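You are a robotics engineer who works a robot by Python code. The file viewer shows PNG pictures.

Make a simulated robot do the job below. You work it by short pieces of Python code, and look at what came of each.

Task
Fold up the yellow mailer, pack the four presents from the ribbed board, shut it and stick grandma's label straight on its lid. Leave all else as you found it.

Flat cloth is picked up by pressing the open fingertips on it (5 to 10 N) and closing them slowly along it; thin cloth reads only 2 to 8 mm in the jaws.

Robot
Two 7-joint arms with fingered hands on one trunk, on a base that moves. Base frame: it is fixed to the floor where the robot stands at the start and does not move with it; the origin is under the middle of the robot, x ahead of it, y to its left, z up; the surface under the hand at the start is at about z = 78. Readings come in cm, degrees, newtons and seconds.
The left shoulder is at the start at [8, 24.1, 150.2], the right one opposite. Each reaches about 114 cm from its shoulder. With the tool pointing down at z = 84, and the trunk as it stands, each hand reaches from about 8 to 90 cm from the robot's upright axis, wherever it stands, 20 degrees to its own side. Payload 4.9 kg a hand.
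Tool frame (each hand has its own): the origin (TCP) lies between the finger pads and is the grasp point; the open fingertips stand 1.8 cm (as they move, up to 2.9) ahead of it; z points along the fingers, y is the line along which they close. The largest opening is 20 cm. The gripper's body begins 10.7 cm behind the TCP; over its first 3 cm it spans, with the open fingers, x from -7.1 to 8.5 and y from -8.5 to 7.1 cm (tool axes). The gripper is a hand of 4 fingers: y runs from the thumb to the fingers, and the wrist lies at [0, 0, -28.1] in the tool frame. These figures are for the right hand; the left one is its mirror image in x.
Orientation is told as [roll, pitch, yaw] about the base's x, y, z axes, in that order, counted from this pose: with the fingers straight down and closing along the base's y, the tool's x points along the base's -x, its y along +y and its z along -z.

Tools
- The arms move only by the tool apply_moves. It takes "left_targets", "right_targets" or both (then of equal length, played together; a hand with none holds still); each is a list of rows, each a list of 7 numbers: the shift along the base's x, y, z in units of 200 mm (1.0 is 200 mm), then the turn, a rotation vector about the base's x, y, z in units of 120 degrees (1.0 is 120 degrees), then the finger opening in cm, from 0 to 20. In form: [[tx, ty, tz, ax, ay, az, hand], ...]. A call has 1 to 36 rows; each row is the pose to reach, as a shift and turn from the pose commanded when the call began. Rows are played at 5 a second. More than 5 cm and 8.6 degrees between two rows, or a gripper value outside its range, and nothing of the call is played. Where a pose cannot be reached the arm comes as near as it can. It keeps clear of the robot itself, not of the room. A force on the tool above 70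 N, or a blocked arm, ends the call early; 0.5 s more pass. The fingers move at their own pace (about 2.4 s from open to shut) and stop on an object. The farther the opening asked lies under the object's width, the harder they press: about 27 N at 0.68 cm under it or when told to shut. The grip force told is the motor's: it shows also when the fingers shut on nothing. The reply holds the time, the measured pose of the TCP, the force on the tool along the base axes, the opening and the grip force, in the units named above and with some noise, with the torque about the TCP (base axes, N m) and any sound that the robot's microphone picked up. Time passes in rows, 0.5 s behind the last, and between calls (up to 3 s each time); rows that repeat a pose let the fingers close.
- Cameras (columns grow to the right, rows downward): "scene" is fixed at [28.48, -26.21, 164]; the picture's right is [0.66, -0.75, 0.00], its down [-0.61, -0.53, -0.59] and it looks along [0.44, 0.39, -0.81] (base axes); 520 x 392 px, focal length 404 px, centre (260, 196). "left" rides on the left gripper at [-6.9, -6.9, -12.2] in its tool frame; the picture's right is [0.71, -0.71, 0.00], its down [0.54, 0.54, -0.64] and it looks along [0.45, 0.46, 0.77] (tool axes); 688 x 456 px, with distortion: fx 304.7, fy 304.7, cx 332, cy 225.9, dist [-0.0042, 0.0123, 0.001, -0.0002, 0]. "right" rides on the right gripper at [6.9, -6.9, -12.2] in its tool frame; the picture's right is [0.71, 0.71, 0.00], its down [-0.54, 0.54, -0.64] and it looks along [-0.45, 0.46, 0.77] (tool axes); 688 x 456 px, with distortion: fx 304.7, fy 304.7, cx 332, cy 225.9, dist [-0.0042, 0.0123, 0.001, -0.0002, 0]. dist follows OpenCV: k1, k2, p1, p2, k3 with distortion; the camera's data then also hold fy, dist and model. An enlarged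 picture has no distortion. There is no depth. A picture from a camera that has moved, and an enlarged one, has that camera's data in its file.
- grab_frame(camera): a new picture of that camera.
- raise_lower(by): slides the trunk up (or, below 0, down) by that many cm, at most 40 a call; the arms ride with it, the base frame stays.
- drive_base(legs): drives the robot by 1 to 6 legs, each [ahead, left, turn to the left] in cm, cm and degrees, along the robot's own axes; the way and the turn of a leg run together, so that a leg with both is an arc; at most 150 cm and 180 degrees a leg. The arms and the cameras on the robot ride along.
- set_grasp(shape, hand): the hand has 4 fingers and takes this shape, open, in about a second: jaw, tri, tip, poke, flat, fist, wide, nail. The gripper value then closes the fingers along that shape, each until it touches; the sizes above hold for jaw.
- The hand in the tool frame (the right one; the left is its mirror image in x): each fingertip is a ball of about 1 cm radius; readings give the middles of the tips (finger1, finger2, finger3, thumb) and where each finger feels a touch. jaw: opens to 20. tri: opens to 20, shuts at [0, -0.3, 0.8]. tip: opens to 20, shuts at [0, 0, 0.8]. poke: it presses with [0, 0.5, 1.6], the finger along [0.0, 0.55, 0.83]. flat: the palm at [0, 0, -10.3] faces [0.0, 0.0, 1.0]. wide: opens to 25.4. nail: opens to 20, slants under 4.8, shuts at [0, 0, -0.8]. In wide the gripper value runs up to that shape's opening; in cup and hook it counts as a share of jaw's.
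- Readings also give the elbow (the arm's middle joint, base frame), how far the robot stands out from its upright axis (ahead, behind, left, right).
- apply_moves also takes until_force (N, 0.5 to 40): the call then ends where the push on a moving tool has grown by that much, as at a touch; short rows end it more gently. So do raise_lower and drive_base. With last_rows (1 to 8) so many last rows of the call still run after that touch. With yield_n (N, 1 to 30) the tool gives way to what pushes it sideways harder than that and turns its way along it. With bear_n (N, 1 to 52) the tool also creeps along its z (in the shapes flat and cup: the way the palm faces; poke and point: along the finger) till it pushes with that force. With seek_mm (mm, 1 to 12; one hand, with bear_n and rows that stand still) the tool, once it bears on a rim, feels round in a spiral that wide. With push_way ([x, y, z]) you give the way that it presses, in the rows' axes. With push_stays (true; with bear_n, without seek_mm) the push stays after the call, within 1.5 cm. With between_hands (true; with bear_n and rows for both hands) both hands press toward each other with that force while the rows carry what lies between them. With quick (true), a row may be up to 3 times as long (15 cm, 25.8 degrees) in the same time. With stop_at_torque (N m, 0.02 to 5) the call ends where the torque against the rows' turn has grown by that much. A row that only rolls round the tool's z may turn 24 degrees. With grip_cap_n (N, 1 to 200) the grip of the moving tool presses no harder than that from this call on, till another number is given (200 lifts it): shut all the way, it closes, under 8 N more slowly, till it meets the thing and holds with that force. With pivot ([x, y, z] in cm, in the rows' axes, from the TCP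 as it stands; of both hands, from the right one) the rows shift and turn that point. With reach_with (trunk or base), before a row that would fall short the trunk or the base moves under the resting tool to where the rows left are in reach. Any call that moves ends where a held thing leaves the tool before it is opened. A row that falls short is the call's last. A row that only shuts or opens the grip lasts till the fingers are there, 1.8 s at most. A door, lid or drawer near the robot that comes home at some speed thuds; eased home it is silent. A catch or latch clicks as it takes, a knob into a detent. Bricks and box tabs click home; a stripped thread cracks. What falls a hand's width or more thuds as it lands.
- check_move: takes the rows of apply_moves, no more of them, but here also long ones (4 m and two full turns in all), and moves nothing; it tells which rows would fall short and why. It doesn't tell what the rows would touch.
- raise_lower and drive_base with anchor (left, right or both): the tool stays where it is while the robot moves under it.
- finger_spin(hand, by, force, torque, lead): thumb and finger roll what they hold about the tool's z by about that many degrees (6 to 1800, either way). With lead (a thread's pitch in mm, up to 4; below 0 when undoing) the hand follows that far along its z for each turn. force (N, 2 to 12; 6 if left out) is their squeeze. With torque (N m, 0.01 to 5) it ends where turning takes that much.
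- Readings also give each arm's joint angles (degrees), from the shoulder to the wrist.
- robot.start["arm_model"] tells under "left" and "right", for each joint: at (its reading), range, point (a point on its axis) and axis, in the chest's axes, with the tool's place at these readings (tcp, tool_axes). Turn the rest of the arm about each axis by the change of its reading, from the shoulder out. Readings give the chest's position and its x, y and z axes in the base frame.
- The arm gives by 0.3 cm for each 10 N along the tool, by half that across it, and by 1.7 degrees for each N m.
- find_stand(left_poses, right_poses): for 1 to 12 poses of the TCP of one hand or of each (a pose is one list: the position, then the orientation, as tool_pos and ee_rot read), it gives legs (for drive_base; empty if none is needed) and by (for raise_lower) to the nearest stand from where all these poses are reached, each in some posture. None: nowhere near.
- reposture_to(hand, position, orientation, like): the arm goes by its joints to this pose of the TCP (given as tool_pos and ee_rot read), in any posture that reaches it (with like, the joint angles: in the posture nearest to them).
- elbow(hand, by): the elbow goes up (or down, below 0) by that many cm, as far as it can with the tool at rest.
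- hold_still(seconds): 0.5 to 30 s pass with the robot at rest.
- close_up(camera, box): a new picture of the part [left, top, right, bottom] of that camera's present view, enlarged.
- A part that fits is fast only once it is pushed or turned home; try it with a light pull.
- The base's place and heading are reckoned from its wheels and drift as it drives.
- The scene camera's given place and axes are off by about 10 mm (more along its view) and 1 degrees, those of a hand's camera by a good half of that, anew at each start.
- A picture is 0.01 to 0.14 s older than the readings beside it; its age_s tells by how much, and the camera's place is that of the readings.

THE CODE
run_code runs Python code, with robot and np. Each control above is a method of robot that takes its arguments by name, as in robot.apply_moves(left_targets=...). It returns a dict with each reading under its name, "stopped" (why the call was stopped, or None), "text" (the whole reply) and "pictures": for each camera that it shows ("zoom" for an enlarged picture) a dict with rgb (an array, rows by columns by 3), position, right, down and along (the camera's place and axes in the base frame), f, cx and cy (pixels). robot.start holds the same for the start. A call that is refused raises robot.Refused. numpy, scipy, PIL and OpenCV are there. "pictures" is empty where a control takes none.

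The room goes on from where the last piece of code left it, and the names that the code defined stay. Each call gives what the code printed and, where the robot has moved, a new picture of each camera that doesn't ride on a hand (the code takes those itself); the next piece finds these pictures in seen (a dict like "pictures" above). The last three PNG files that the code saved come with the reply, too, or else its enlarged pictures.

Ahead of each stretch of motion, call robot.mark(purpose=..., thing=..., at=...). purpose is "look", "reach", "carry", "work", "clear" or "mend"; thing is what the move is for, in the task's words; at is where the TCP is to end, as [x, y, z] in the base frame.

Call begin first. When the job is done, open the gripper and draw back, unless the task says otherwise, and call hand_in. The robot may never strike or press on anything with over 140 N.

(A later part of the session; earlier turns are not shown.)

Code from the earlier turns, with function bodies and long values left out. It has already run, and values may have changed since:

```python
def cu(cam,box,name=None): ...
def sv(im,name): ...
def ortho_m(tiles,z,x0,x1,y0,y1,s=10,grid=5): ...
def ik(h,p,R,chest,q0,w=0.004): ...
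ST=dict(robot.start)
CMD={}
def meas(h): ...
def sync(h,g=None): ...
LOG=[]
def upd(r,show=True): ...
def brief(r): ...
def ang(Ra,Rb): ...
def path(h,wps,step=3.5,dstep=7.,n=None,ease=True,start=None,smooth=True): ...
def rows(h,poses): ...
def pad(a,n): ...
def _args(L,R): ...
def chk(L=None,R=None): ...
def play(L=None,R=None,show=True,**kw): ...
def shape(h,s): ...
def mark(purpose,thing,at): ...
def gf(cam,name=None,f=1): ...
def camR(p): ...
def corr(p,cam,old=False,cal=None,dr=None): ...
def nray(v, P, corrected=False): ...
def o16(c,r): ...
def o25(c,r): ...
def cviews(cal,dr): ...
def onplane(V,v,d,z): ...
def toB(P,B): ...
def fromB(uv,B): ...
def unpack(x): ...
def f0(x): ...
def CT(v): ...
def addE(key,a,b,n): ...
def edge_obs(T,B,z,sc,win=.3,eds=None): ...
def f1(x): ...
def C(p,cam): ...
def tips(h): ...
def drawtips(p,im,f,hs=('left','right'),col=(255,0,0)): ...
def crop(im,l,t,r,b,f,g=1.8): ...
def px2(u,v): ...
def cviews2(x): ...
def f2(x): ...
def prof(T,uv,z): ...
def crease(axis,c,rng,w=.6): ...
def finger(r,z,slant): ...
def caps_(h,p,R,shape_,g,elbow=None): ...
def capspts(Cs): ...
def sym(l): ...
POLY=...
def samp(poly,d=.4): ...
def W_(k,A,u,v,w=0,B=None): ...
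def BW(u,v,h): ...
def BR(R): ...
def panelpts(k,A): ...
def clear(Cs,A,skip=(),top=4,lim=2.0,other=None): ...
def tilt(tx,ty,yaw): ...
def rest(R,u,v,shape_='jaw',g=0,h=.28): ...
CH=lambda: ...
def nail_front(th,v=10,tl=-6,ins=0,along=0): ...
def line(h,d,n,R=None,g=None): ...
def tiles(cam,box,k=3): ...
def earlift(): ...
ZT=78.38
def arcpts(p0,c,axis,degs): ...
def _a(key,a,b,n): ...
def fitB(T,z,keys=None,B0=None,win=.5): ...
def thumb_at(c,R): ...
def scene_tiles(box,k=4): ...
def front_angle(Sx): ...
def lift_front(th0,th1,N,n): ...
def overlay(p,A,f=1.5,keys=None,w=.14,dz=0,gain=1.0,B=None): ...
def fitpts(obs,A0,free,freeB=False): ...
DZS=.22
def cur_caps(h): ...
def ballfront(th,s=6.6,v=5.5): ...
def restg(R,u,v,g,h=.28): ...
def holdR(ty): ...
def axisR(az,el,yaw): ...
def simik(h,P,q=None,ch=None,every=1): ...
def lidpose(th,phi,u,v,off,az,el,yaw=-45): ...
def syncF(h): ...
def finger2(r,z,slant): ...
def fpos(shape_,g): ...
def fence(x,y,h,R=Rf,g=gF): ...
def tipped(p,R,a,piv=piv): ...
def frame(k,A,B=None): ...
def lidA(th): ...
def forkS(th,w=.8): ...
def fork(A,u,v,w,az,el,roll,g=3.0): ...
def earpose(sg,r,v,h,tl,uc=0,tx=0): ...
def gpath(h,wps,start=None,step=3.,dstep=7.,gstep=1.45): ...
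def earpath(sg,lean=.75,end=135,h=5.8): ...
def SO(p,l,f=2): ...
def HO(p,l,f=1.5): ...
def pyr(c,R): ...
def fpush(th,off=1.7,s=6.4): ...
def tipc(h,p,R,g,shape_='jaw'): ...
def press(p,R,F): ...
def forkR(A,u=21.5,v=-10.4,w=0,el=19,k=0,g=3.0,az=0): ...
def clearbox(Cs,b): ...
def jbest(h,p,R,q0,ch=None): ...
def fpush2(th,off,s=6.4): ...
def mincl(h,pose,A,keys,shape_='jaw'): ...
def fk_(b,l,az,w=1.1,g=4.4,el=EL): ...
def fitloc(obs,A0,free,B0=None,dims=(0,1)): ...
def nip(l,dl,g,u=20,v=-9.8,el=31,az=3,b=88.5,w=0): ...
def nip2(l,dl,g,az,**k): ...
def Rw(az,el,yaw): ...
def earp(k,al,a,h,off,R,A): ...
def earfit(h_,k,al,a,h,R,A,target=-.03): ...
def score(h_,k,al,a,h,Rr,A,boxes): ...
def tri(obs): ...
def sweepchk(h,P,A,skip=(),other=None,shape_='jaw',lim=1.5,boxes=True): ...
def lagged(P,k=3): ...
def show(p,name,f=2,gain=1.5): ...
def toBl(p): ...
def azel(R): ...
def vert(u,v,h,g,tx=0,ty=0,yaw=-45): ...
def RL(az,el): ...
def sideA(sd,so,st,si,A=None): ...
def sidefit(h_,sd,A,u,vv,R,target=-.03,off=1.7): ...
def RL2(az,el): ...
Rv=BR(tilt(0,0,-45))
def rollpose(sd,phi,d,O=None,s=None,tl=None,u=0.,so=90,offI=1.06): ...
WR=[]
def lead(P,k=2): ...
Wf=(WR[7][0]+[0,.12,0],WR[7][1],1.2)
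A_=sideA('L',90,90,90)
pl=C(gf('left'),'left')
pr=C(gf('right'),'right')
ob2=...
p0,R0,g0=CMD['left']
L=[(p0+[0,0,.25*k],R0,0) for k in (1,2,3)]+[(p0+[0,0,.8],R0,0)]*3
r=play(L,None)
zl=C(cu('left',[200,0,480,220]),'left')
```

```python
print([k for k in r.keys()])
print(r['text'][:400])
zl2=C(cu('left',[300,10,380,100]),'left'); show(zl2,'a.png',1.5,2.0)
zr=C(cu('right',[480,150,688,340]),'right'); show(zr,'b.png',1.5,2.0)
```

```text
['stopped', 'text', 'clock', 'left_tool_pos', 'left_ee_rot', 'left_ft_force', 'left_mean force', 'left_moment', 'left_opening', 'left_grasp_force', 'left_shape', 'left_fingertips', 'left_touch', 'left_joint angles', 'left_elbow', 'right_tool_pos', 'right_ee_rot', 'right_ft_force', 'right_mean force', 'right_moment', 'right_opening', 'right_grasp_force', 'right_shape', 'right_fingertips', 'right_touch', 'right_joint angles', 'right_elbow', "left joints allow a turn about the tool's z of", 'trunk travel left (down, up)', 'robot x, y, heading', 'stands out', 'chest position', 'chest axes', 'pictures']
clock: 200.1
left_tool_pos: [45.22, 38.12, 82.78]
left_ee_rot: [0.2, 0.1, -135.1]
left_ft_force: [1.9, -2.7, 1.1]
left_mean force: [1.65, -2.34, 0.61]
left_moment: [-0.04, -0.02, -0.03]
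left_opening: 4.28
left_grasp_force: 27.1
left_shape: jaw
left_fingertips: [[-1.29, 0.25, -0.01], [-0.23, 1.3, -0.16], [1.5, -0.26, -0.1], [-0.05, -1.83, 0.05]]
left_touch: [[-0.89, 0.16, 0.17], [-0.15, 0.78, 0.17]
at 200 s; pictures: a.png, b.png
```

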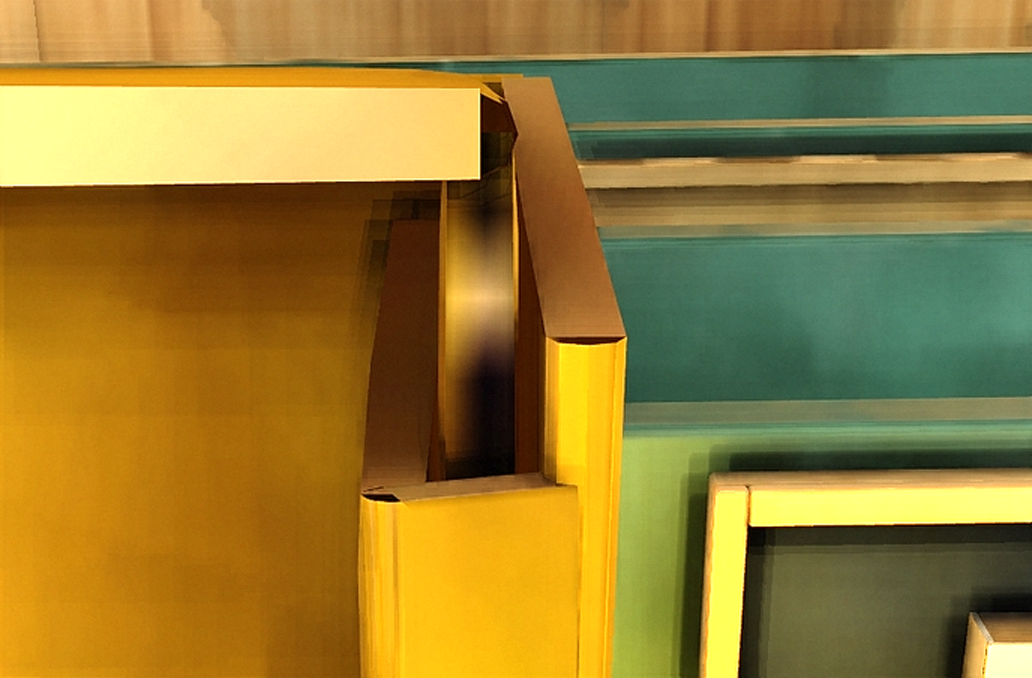

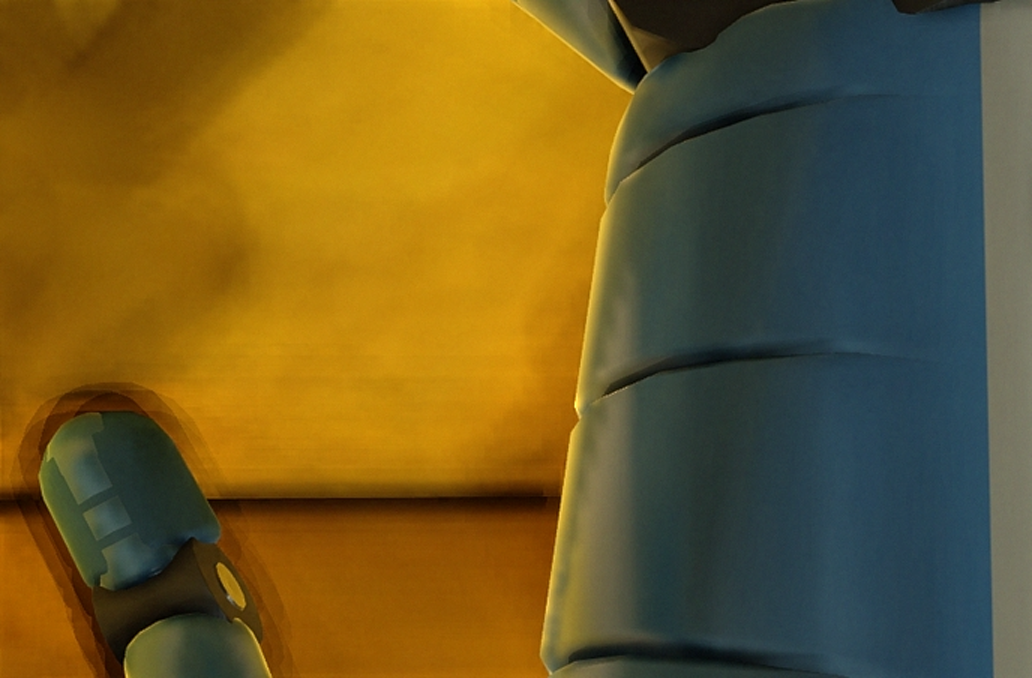

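```python
ob2=HO(zl2,[((393,220),'siL',(-7.35,28.42,-.14)),((361,492),'siL',(-7.62,20.82,-.14)),((427,485),'siL',(-7.62,20.82,.14)),((552,78),'soL',(-8.05,12.29,-.14)),((503,78),'soL',(-8.05,12.29,.14)),((626,338),'soL',(-8.05,20.14,-.14)),((546,337),'soL',(-8.05,20.14,.14)),((480,180),'front',(-15.7,12.02,.14))])
x=fitloc(ob2,sideA('L',89,80,100),['soL','stL','siL','front'])
A_=sideA('L',*x[:3]); print(toBl(W_('siL',A_,0,28.42,0)),toBl(W_('siL',A_,0,20.82,0)))
for k in ('stL','siL'): print(POLY[k])
# the flat right panel shows the tab's shape
zs=C(cu('scene',[205,290,255,345]),'scene'); im=ortho_m([zs],ZT+DZS,36,54,-5,1,s=55,grid=0); sv(np.ascontiguousarray(np.rot90(im)),'a.png')
```

```text
{'soL': np.float64(89.9), 'stL': np.float64(87.5), 'siL': np.float64(92.7), 'front': np.float64(84.5)} [0.27 0.3 ] res 0.08
[-0.         11.646759    0.44100329] [-0.         11.63044854  8.04098578]
[(-7.62, 20.14), (-7.62, 20.82), (7.62, 20.82), (7.62, 20.14)]
[(-7.62, 20.82), (-7.35, 28.42), (7.35, 28.42), (7.62, 20.82)]
at 200 s; pictures: a.png
```

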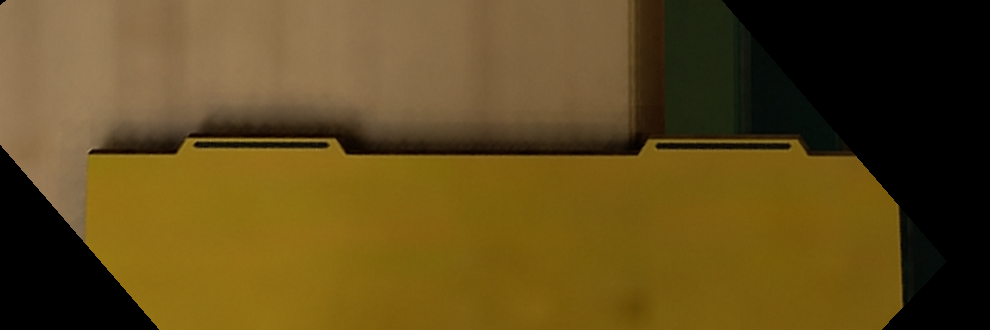

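```python
p0,R0,g0=CMD['left']
L=[(p0+[0,0.0,-.25*k],R0,0) for k in (1,2,3,4)]+[(p0+[0,0,-1.0],R0,0)]*2
r=play(L,None); print([k for k in r if k not in LOG[-2]],ST['left_fingertips'])
zl2=C(cu('left',[300,10,380,100]),'left'); show(zl2,'a.png',1.5,2.0)
```

```text
t 201.8 stopped: None | left_mean force: [-0.6, 0.28, 21.49] / left_touch: [-, [-0.23, 0.79, 0.05], [0.88, 0.11, 0.19], [-0.5, -1.3, -0.02]] / right_mean force: [-4.38, 0.98, 27.9] / right_touch: [[8.1, -0.02, 1.92], [-0.01, 8.08, 1.91], [-8.01, 0.19, 1.94], -] / left joints allow a turn about the tool's z of: [180.0, -200.0]
   L [45.19, 38.09, 82.72] [0.3, 0.1, -135.2] F [0.3, 1.1, 21.1] op 4.3 gf 27.2 q [-36, -14, 6, 103, 2, -89, -16] el [9, 57, 116]
   R [44.92, 20.56, 80.18] [0.0, -0.2, -45.5] F [-5.3, 1.5, 27.9] op 13.69 gf 0.1 q [-17, -15, -8, 100, -2, -85, -20] el [8, 3, 116]
['pictures'] [[-1.33, 0.37, -0.25], [-0.35, 1.28, -0.12], [1.41, -0.55, -0.23], [-0.05, -1.83, 0.05]]
at 202 s; pictures: scene, a.png
```

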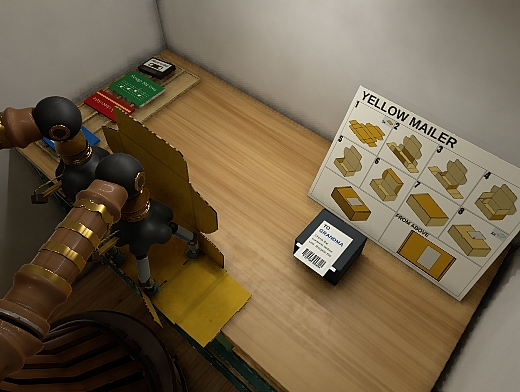

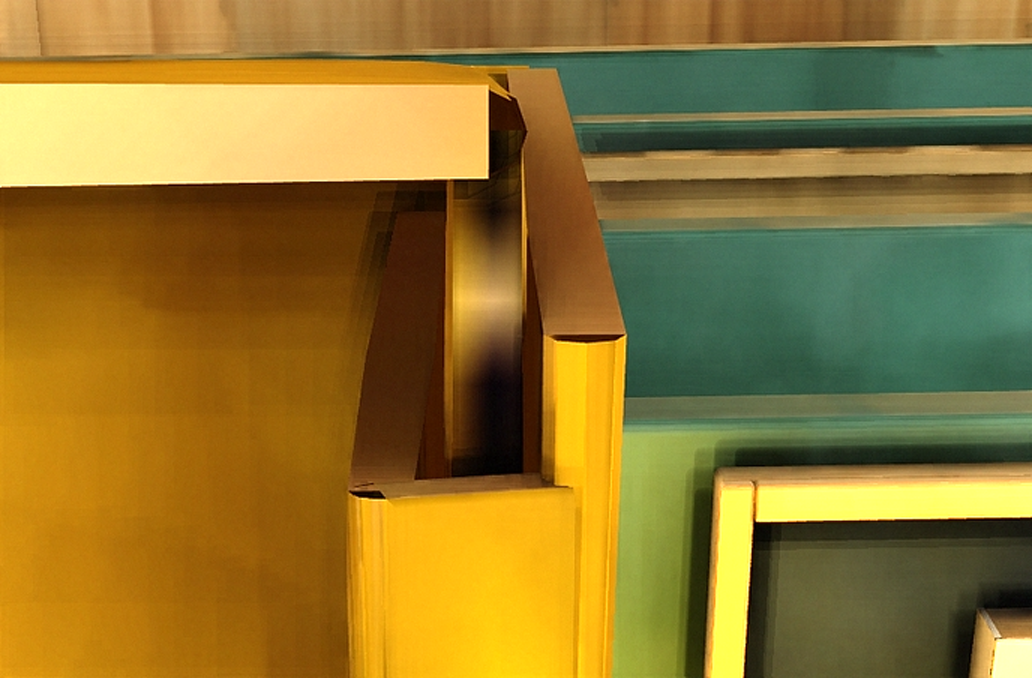

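```python
An=dict(sideA('L',90,88,92),ebL=90,efL=90,front=85.5,back=84.5)
BL=np.array([45.15,26.25,.1])
pm,Rm=meas('right')
R=[(np.r_[pm[:2],80.2],Rv,13.6),(np.r_[pm[:2],80.9],Rv,12.1)]
P2=pyr(BW(3.5,-22.6,4.2),Rw(-92,48,-45))
R+=gpath('right',[vert(0,-7,2.4,7.5,0,-2),vert(0.2,-12,2.8,3,0,-12),vert(1,-18,3.4,0,0,-30),P2],start=R[-1],step=2.6,gstep=1.5)
lh=[(meas('left')[0],meas('left')[1],1.2)]
sweepchk('right',lagged(R),An,skip=('floor','table','soR','siR','stR'),other=lh); c=chk(None,R)
mark('reach','back right ear of the yellow mailer',R[-1][0])
r=play(None,R)
zs=C(cu('scene',[80,180,150,245]),'scene'); show(zs,'a.png',2,2.0)
pr=C(gf('right'),'right'); sv(overlay(pr,An,f=1.5,gain=1.3),'c.png')
```

```text
0 [44.9 20.6 80.2] [  0.   0. -45.] 13.6 [(0.4, 'p0', 'front'), (0.4, 'p3', 'efR'), (0.4, 'p3', 'front')] 
   1 [44.9 20.6 80.9] [  0.   0. -45.] 13.6 [(0.6, 'p0', 'front'), (0.6, 'p3', 'front'), (0.7, 'm0', 'front')] 
   2 [45.  20.4 81.1] [  0.   0. -45.] 13.6 [(0.8, 'm0', 'front'), (0.8, 'm3', 'efR'), (0.8, 'm3', 'front')] 
   3 [45.1 19.9 81.3] [  1.   1. -45.] 13.6 [(0.9, 'm0', 'front'), (0.9, 'p2', 'dR'), (1.0, 'm2', 'dR')] 
   4 [45.2 19.3 81.5] [  1.   1. -45.] 12.1 [(1.0, 'p1', 'lid'), (1.0, 'p2', 'dR'), (1.1, 'm2', 'dR')] 
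   5 [45.2 18.3 81.7] [  3.   3. -45.] 10.6 [(1.2, 'p1', 'lid'), (1.2, 'p2', 'dR'), (1.3, 'p2', 'ebR')] 
   6 [45.3 16.6 81.8] [  6.   6. -45.] 9.2 [(1.2, 'p2', 'ebR'), (1.4, 'm2', 'ebR'), (1.4, 'p1', 'lid')] 
   7 [45.3 14.5 82. ] [  8.   8. -44.] 7.7 [(1.4, 'p2', 'ebR')] 
   8 [45.5 12.4 82.2] [ 12.  12. -44.] 6.3 [] 
   9 [45.8  9.9 82.4] [ 17.  17. -42.] 4.8 [] 
   10 [46.2  7.5 82.6] [ 23.  21. -41.] 3.3 [] 
   11 [47.2  5.3 82.8] [ 28.  24. -39.] 2.1 [] 
   12 [48.7  3.1 82.9] [ 33.  27. -37.] 1.0 [] 
check: every row is in reach
right fingertips at the last pose, as now bent (base frame): [[42.8, 7.7, 85.5], [53.8, 7.7, 85.7], [53.9, -0.6, 78.4], [42.9, -0.5, 78.2]]
t 205.4 stopped: None | left_touch: [[-0.79, 0.1, 0.18], -, [0.79, -0.02, 0.25], [-0.53, -1.16, 0.06]] / right joints allow a turn about the tool's z of: [240.0, -100.0]
   L [45.15, 38.0, 82.76] [0.1, 0.1, -135.2] F [-2.9, 1.1, 21.2] op 4.32 gf 27.4 q [-36, -14, 6, 103, 2, -89, -17] el [9, 58, 116]
   R [48.26, 3.0, 82.83] [32.8, 27.2, -36.8] F [-1.1, 0.1, 0.0] op 0.0 gf 27.3 q [-1, -8, 28, 87, 41, -98, -73] el [13, 3, 115]
at 205 s; pictures: scene, a.png, c.png
```

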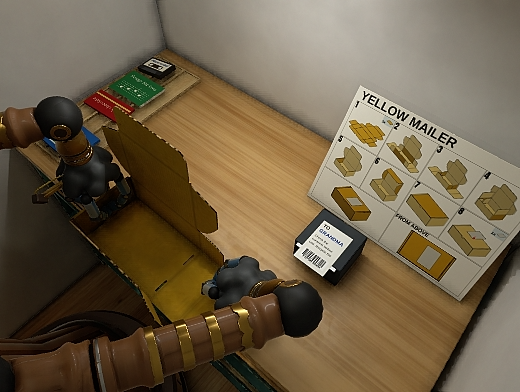

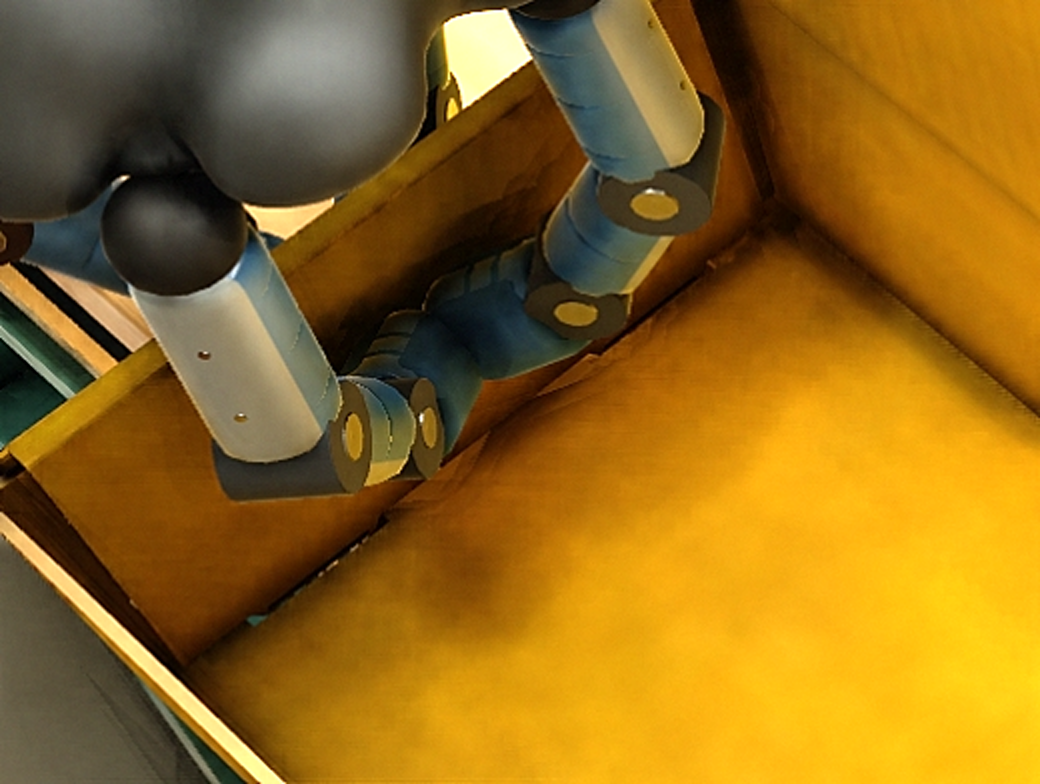

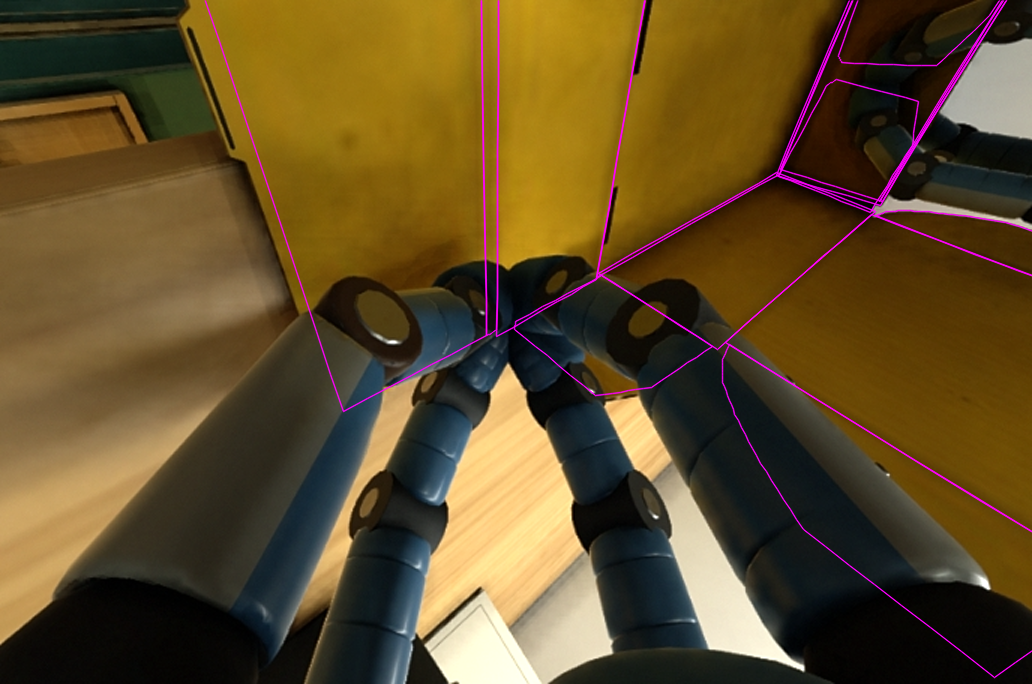

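```python
zr=C(cu('right',[490,10,600,125]),'right'); show(zr,'a.png',1.5,3.5)
zs=C(cu('scene',[90,215,120,240]),'scene'); show(zs,'b.png',2,2.5)
zs=C(cu('scene',[115,190,140,212]),'scene'); show(zs,'c.png',2,2.5)
```

```text
at 205 s; pictures: a.png, b.png, c.png
```

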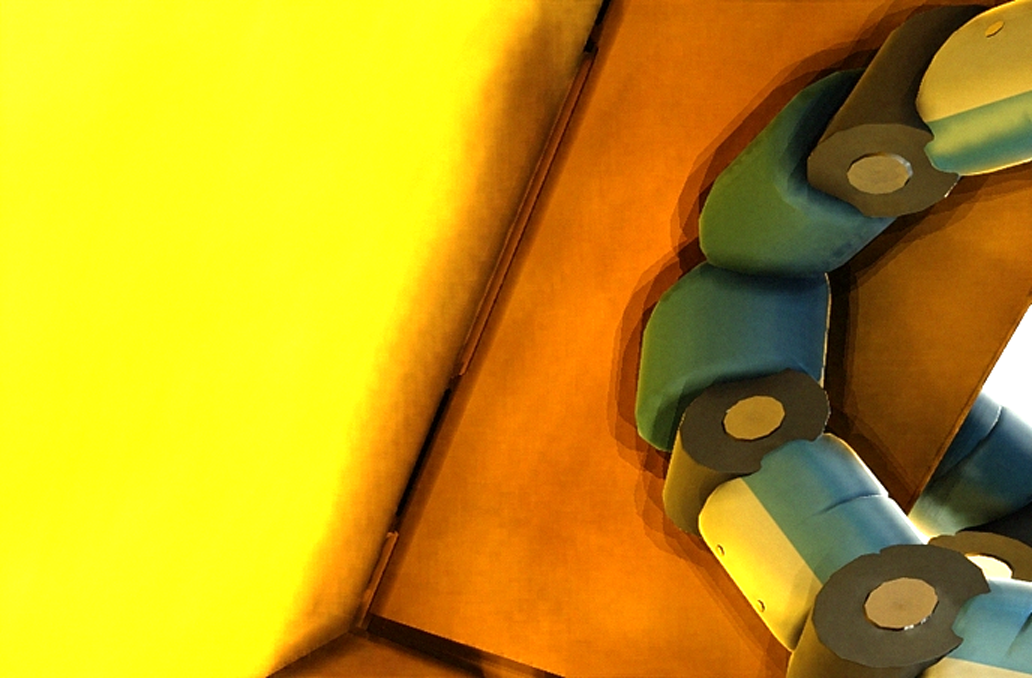

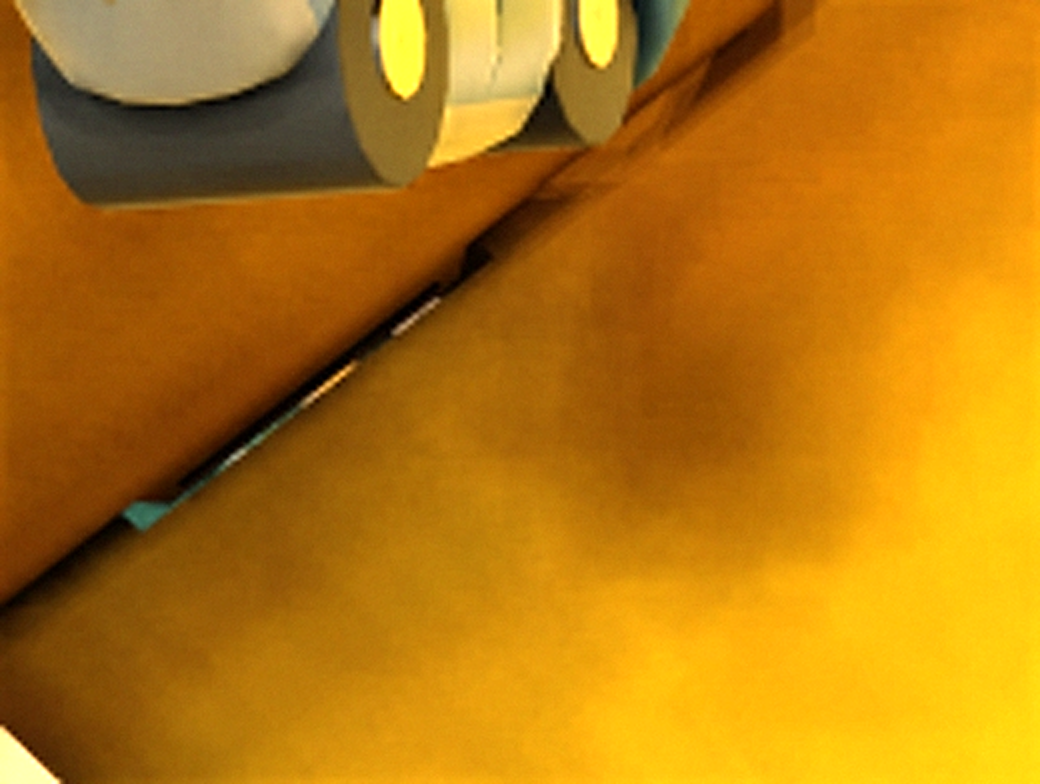

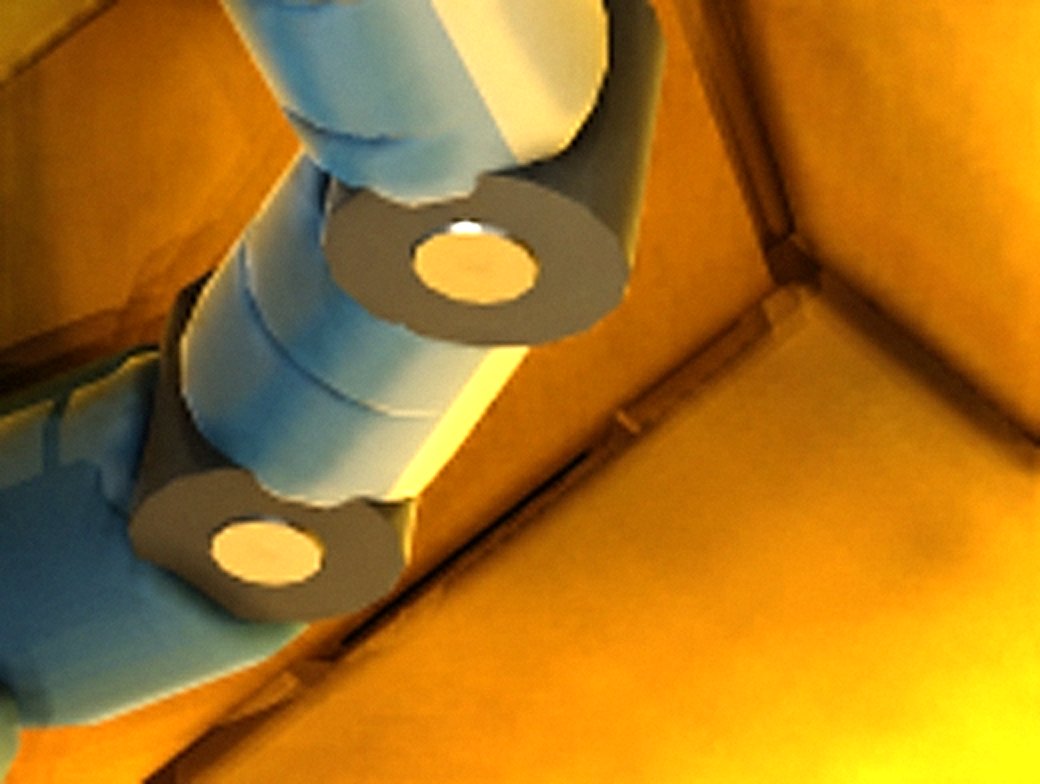

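```python
pm,Rm=meas('left'); RvL=BR(tilt(0,0,-135))
L=[(pm+[0,0,-.4],RvL,2.5),(pm+[0,0,0],RvL,4),(pm+[0,0,.1],RvL,5),(pm+[0,0,.3],RvL,5),(pm+[0,0,1.0],RvL,5),(pm+[0,0,2],RvL,5)]
mark('clear','left side wall of the yellow mailer',L[-1][0])
r=play(L,None); print([k for k in r if k not in LOG[-2]])
zr=C(cu('right',[490,10,600,125]),'right'); show(zr,'a.png',1.5,3.5)
zs=C(cu('scene',[80,180,150,245]),'scene'); show(zs,'b.png',2,2.0)
zl=C(cu('left',[260,10,420,140]),'left'); show(zl,'c.png',1.5,1.8)
```

```text
t 207.8 stopped: None | left_touch: [[-1.0, -0.07, -0.18], -, -, -] / left joints allow a turn about the tool's z of: [180.0, -200.0]
   L [45.34, 37.9, 84.7] [-0.2, 0.1, -135.0] F [-0.5, 0.4, 0.7] op 4.9 gf 0.1 q [-35, -15, 6, 106, 1, -92, -16] el [9, 58, 116]
   R [48.29, 3.0, 82.82] [32.8, 27.2, -36.8] F [0.3, -0.4, 0.5] op 0.0 gf 27.3 q [-1, -8, 28, 87, 41, -98, -73] el [13, 3, 115]
["left joints allow a turn about the tool's z of", 'pictures']
at 208 s; pictures: scene, a.png, b.png, c.png
```

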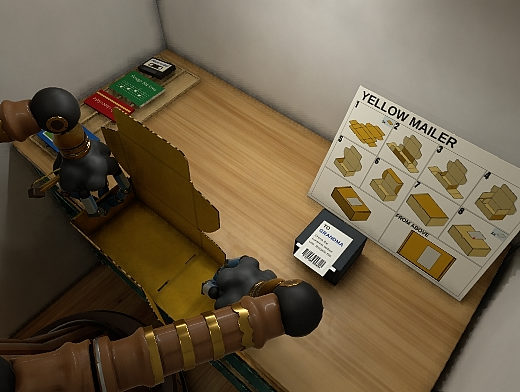

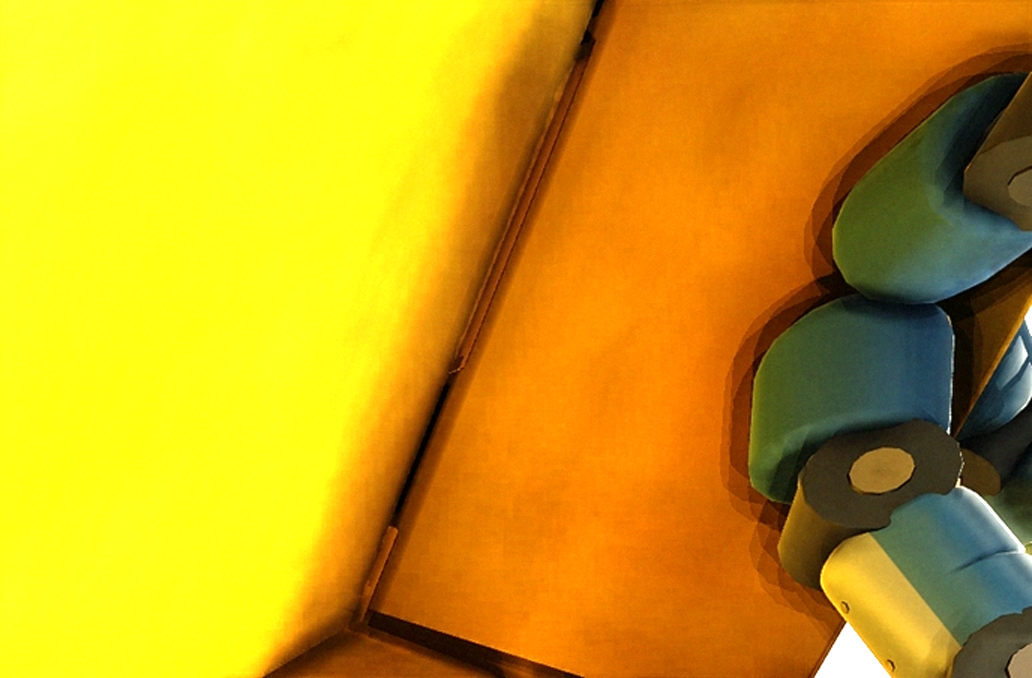

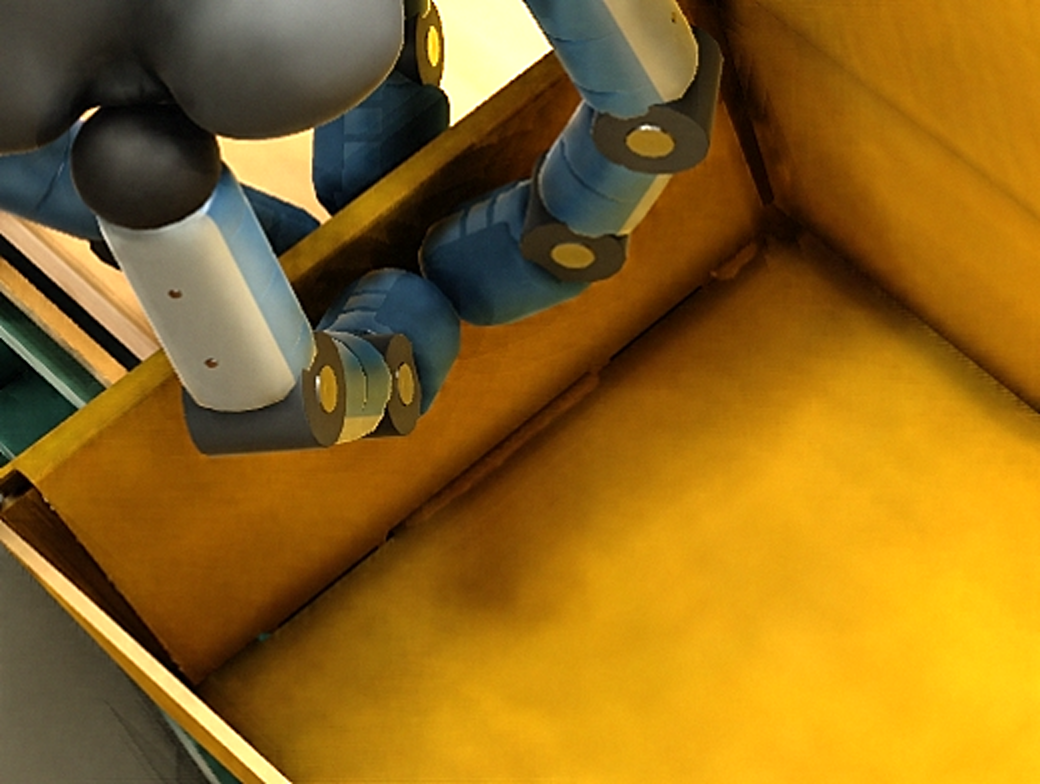

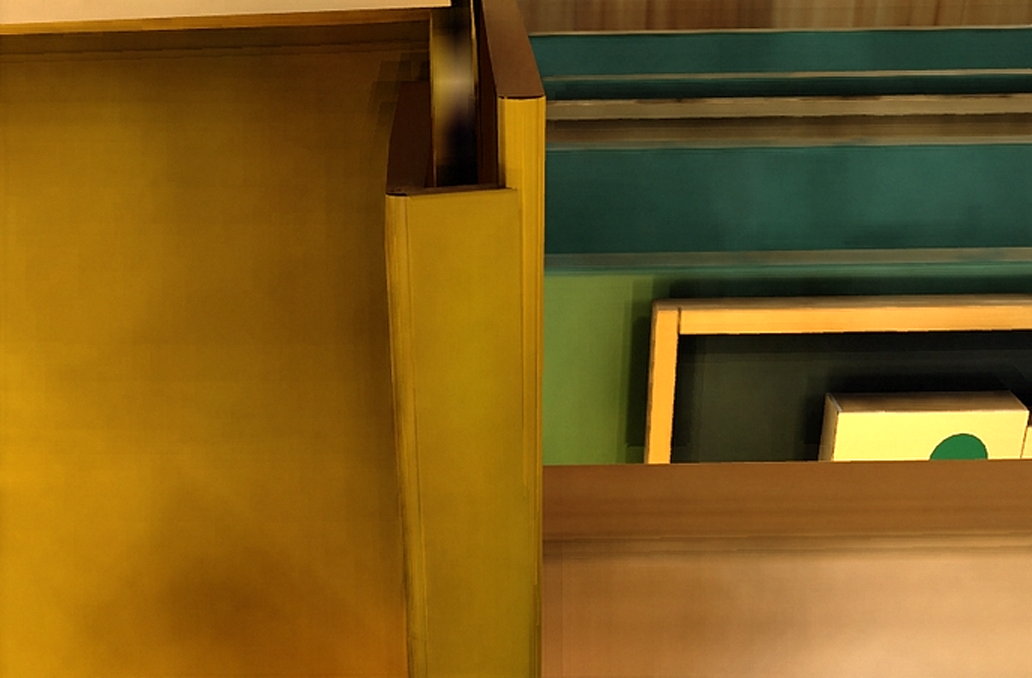

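```python
print(ST['left_fingertips'],r.get('left_touch'))
pl=C(gf('left'),'left'); sv(overlay(pl,An,f=1.5,gain=1.3),'b.png')
for i in range(len(LOG)-8,len(LOG)): print(LOG[i]['clock'],LOG[i]['left_opening'],LOG[i]['left_grasp_force'],LOG[i]['left_fingertips'])
```

```text
[[-1.65, 0.26, -0.12], [-0.35, 1.63, -0.05], [1.67, -0.47, -0.16], [0.05, -2.16, 0.09]] [[-1.0, -0.07, -0.18], None, None, None]
190.9 0.0 27.1 [[-0.96, 0.04, 0.84], [-0.01, 1.01, 0.92], [0.87, -0.07, 0.93], [0.0, -0.91, 0.75]]
193.4 8.93 0.1 [[-6.08, 0.04, 0.75], [0.04, 6.23, 0.7], [4.95, -0.04, 0.8], [0.02, -5.04, 0.78]]
195.7 7.21 0.1 [[-3.47, 0.12, 0.31], [-0.09, 3.54, 0.4], [3.95, -0.2, 0.48], [-0.16, -4.22, 0.6]]
198.8 5.01 27.4 [[-1.55, 0.52, -0.25], [-0.52, 1.59, -0.24], [1.96, -0.36, 0.0], [0.0, -2.31, 0.05]]
200.1 4.28 27.1 [[-1.29, 0.25, -0.01], [-0.23, 1.3, -0.16], [1.5, -0.26, -0.1], [-0.05, -1.83, 0.05]]
201.8 4.3 27.2 [[-1.33, 0.37, -0.25], [-0.35, 1.28, -0.12], [1.41, -0.55, -0.23], [-0.05, -1.83, 0.05]]
205.4 4.32 27.4 [[-1.31, 0.26, -0.26], [-0.35, 1.28, -0.12], [1.27, -0.57, -0.21], [-0.05, -1.83, 0.05]]
207.8 4.9 0.1 [[-1.65, 0.26, -0.12], [-0.35, 1.63, -0.05], [1.67, -0.47, -0.16], [0.05, -2.16, 0.09]]
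at 208 s; pictures: b.png
```

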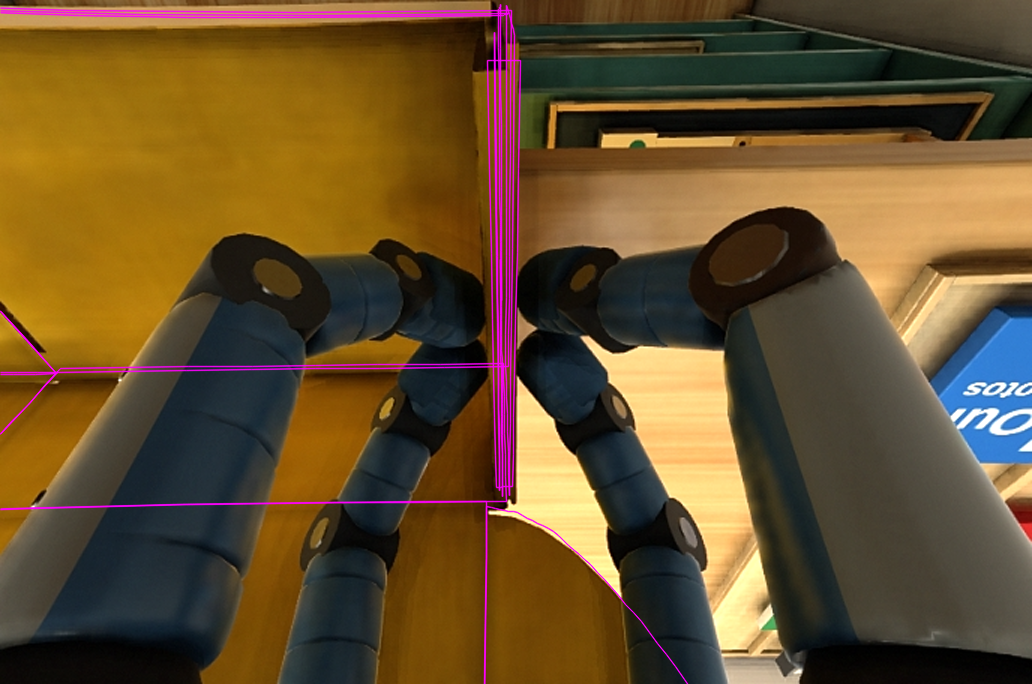

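```python
sync('left'); sync('right')
def vertL(u,v,h,g,tx=0,ty=0): return vert(u,v,h,g,tx,ty,-135)
p0=CMD['left'][0]
L=[(p0+[0,0,.3],RvL,6.5),(p0+[0,0,.8],RvL,8),(p0+[0,0,1.8],RvL,9.5),(p0+[0,0,3.2],RvL,10)]
L+=path('left',[vertL(0,10,10.3,10),vertL(0,5.5,10,8.5),vertL(0,4.2,7.5,7),vertL(0,4.3,1.9,7)],start=L[-1],step=2.0)
sweepchk('left',lagged(L),An,skip=('floor','table'))
def RR(az,el): return Rw(az,el,-45)
E0,off=earfit('right','ebR',2,5.6,4.2,RR(-86,47),An,target=.8)
R=path('right',[pyr(BW(9,-23.2,4.4),RR(-88,48)),(E0[0]+[0,-2.8,.2],E0[1],0),E0],step=1.6)
sweepchk('right',R,An,other=L); c=chk(L,R)
```

```text
0 [45.3 37.9 85. ] [   0.    0. -135.] 6.5 [(1.2, 'd2', 'soL'), (1.2, 'd3', 'soL'), (1.4, 'd2', 'ebL')] 
   1 [45.3 37.9 85.5] [   0.    0. -135.] 8.0 [] 
   2 [45.3 37.9 86.5] [   0.    0. -135.] 9.5 [(1.4, 'p2', 'dL')] 
   3 [45.3 37.9 87.9] [   0.    0. -135.] 10.0 [(1.5, 'p2', 'dL')] 
   4 [45.2 37.  89. ] [   0.    0. -135.] 10.0 [] 
   5 [45.1 35.9 89.4] [   0.    0. -135.] 10.0 [] 
   6 [45.1 34.3 89.3] [   0.    0. -135.] 10.0 [(1.0, 'd2', 'soL'), (1.0, 'd2', 'stL'), (1.0, 'd3', 'soL')] 
   7 [45.1 32.5 89.2] [   0.    0. -135.] 10.0 [(1.2, 'd2', 'siL'), (1.2, 'd2', 'stL'), (1.2, 'd3', 'siL')] 
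   8 [45.1 31.2 88.6] [   0.    0. -135.] 9.9 [] 
   9 [45.1 30.5 86.7] [   0.    0. -135.] 9.4 [] 
   10 [45.1 30.5 85.1] [   0.    0. -135.] 8.8 [] 
   11 [45.1 30.5 83.6] [   0.    0. -135.] 8.0 [(1.4, 'm2', 'siL'), (1.4, 'm2', 'stL'), (1.4, 'm3', 'siL')] 
   12 [45.1 30.5 82.2] [   0.    0. -135.] 7.1 [(0.9, 'p2', 'siL'), (0.9, 'p2', 'stL'), (0.9, 'p3', 'siL')] 
   13 [45.1 30.5 80.9] [   0.    0. -135.] 7.0 [(0.3, 'p2', 'siL'), (0.3, 'p2', 'stL'), (0.3, 'p3', 'siL')] 
   0 [49.5  2.8 82.9] [ 33.  28. -37.] 0.0 [] 
   1 [50.7  2.6 83. ] [ 32.  28. -37.] 0.0 [] 
   2 [52.   2.5 83.1] [ 32.  28. -37.] 0.0 [] 
   3 [53.3  2.5 83.1] [ 32.  29. -37.] 0.0 [] 
   4 [54.6  2.5 83.1] [ 32.  29. -36.] 0.0 [] (2.9, 'p2')
   5 [56.1  3.3 83.1] [ 32.  30. -36.] 0.0 [] (1.4, 'p2')
   6 [57.1  4.6 83. ] [ 31.  31. -36.] 0.0 [] (0.7, 'p2')
   7 [57.3  5.6 82.9] [ 31.  31. -36.] 0.0 [(1.4, 'd0', 'ebR'), (1.5, 'm0', 'ebR')] (1.0, 'p2')
   8 [57.3  6.8 82.8] [ 31.  31. -36.] 0.0 [(1.1, 'm0', 'ebR'), (1.2, 'd0', 'ebR')] (1.6, 'p2')
   9 [57.3  7.9 82.7] [ 31.  31. -36.] 0.0 [(0.8, 'm0', 'ebR'), (0.9, 'd0', 'ebR'), (1.4, 'd3', 'ebR')] (2.3, 'k2')
check: every row is in reach
left fingertips at the last pose, as now bent (base frame): [[44.0, 29.1, 81.0], [45.9, 29.2, 81.0], [45.8, 32.1, 81.1], [43.5, 32.0, 80.8]]
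right fingertips at the last pose, as now bent (base frame): [[56.7, 9.0, 82.3], [57.9, 9.0, 82.2], [57.9, 8.1, 81.3], [56.7, 8.0, 81.5]]
at 208 s; pictures: scene
```

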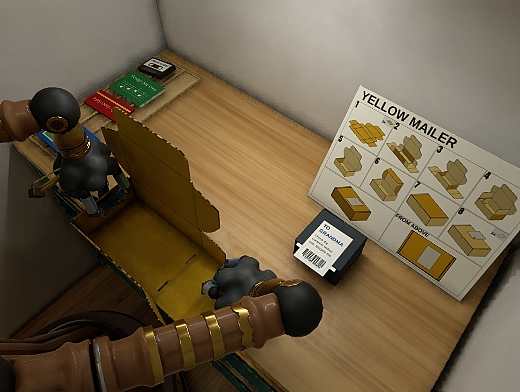

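```python
L=[(p0+[0,0,.3],RvL,6.5),(p0+[0,0,.8],RvL,8),(p0+[0,0,1.8],RvL,9.5),(p0+[0,0,3.4],RvL,10)]
L+=path('left',[vertL(0,10,10.8,10),vertL(0,5.3,10.5,8),vertL(0,3.9,7.5,7),vertL(0,4.0,1.9,7)],start=L[-1],step=2.0)+[vertL(0,4,1.45,7)]
E0,off=earfit('right','ebR',2,5.4,4.4,RR(-90,50),An,target=.8)
R=path('right',[pyr(BW(8.5,-22.6,4.8),RR(-96,52)),(E0[0]+[-.2,-2.4,.4],RR(-94,52),0),E0],step=1.5)
sweepchk('right',R,An,other=L)
mark('reach','back right ear of the yellow mailer',R[-1][0])
r=play(L,R); print(ST['left_fingertips'])
r=play([tuple(CMD['left'])]*6,None,bear_n=28,push_way=[0,0,-1],push_stays=True); syncF('left')
ps=C(gf('scene'),'scene'); sv(overlay(ps,An,f=2,dz=DZS,gain=1.3),'a.png')
pl=C(gf('left'),'left'); sv(overlay(pl,An,f=1.5,gain=1.3),'b.png')
pr=C(gf('right'),'right'); sv(overlay(pr,An,f=1.5,gain=1.3),'c.png')
```

```text
0 [49.4  3.  83.1] [ 32.  26. -37.] 0.0 [] 
   1 [50.5  3.  83.3] [ 32.  25. -37.] 0.0 [] 
   2 [51.7  3.  83.4] [ 32.  24. -38.] 0.0 [] 
   3 [53.   3.1 83.6] [ 31.  23. -38.] 0.0 [(1.4, 'd1', 'ebR')] 
   4 [54.4  3.3 83.6] [ 31.  23. -38.] 0.0 [(1.2, 'd0', 'ebR')] (3.9, 'p2')
   5 [55.9  4.  83.5] [ 31.  23. -38.] 0.0 [(1.2, 'd0', 'ebR')] (2.7, 'p2')
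   6 [57.   5.  83.4] [ 31.  24. -38.] 0.0 [(1.3, 'd0', 'ebR'), (1.4, 'm0', 'ebR')] (2.4, 'p2')
   7 [57.3  6.  83.3] [ 31.  24. -38.] 0.0 [(1.3, 'd0', 'ebR'), (1.3, 'm0', 'ebR')] (2.6, 'p2')
   8 [57.5  7.  83.1] [ 31.  26. -38.] 0.0 [(1.1, 'm0', 'ebR'), (1.2, 'd0', 'ebR')] (2.9, 'p2')
   9 [57.5  8.1 82.9] [ 31.  27. -37.] 0.0 [(0.8, 'm0', 'ebR'), (1.0, 'd0', 'ebR'), (1.0, 'p0', 'dR')] (3.3, 'p2')
t 211.2 stopped: None | left joints allow a turn about the tool's z of: [170.0, -180.0] / right joints allow a turn about the tool's z of: [230.0, -100.0]
   L [45.09, 30.11, 80.35] [-0.3, 0.1, -135.0] F [0.7, 1.3, 0.8] op 6.99 gf 0.1 q [-37, -9, -1, 95, 0, -86, -8] el [12, 55, 116]
   R [57.59, 8.29, 82.68] [30.3, 26.8, -37.7] F [0.6, 0.7, -1.3] op 0.0 gf 27.2 q [-4, 1, 24, 79, 37, -94, -66] el [20, 4, 116]
[[-4.49, 0.0, 0.73], [0.03, 4.39, 0.74], [4.53, -0.01, 0.81], [-0.02, -4.38, 0.79]]
t 212.9 stopped: None | left_mean force: [-3.02, 3.8, 20.65] / left_still pressing with: 28 / left_touch: [[-3.1, 0.53, 1.51], [-0.03, 3.01, 1.48], [3.12, 0.55, 1.62], [-0.09, -4.3, 1.82]] / right_mean force: [0.18, -0.03, -0.02] / left joints allow a turn about the tool's z of: [170.0, -180.0]
   L [44.97, 30.32, 79.91] [-1.7, 0.2, -134.9] F [-5.7, 4.4, 23.9] op 6.85 gf 2.7 q [-37, -8, -1, 94, 0, -87, -8] el [13, 54, 115]
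   R [57.54, 8.33, 82.69] [30.3, 26.8, -37.7] F [-0.3, 0.1, 0.1] op 0.0 gf 26.4 q [-4, 1, 24, 79, 37, -94, -66] el [20, 4, 116]
at 213 s; pictures: scene, a.png, b.png, c.png
```

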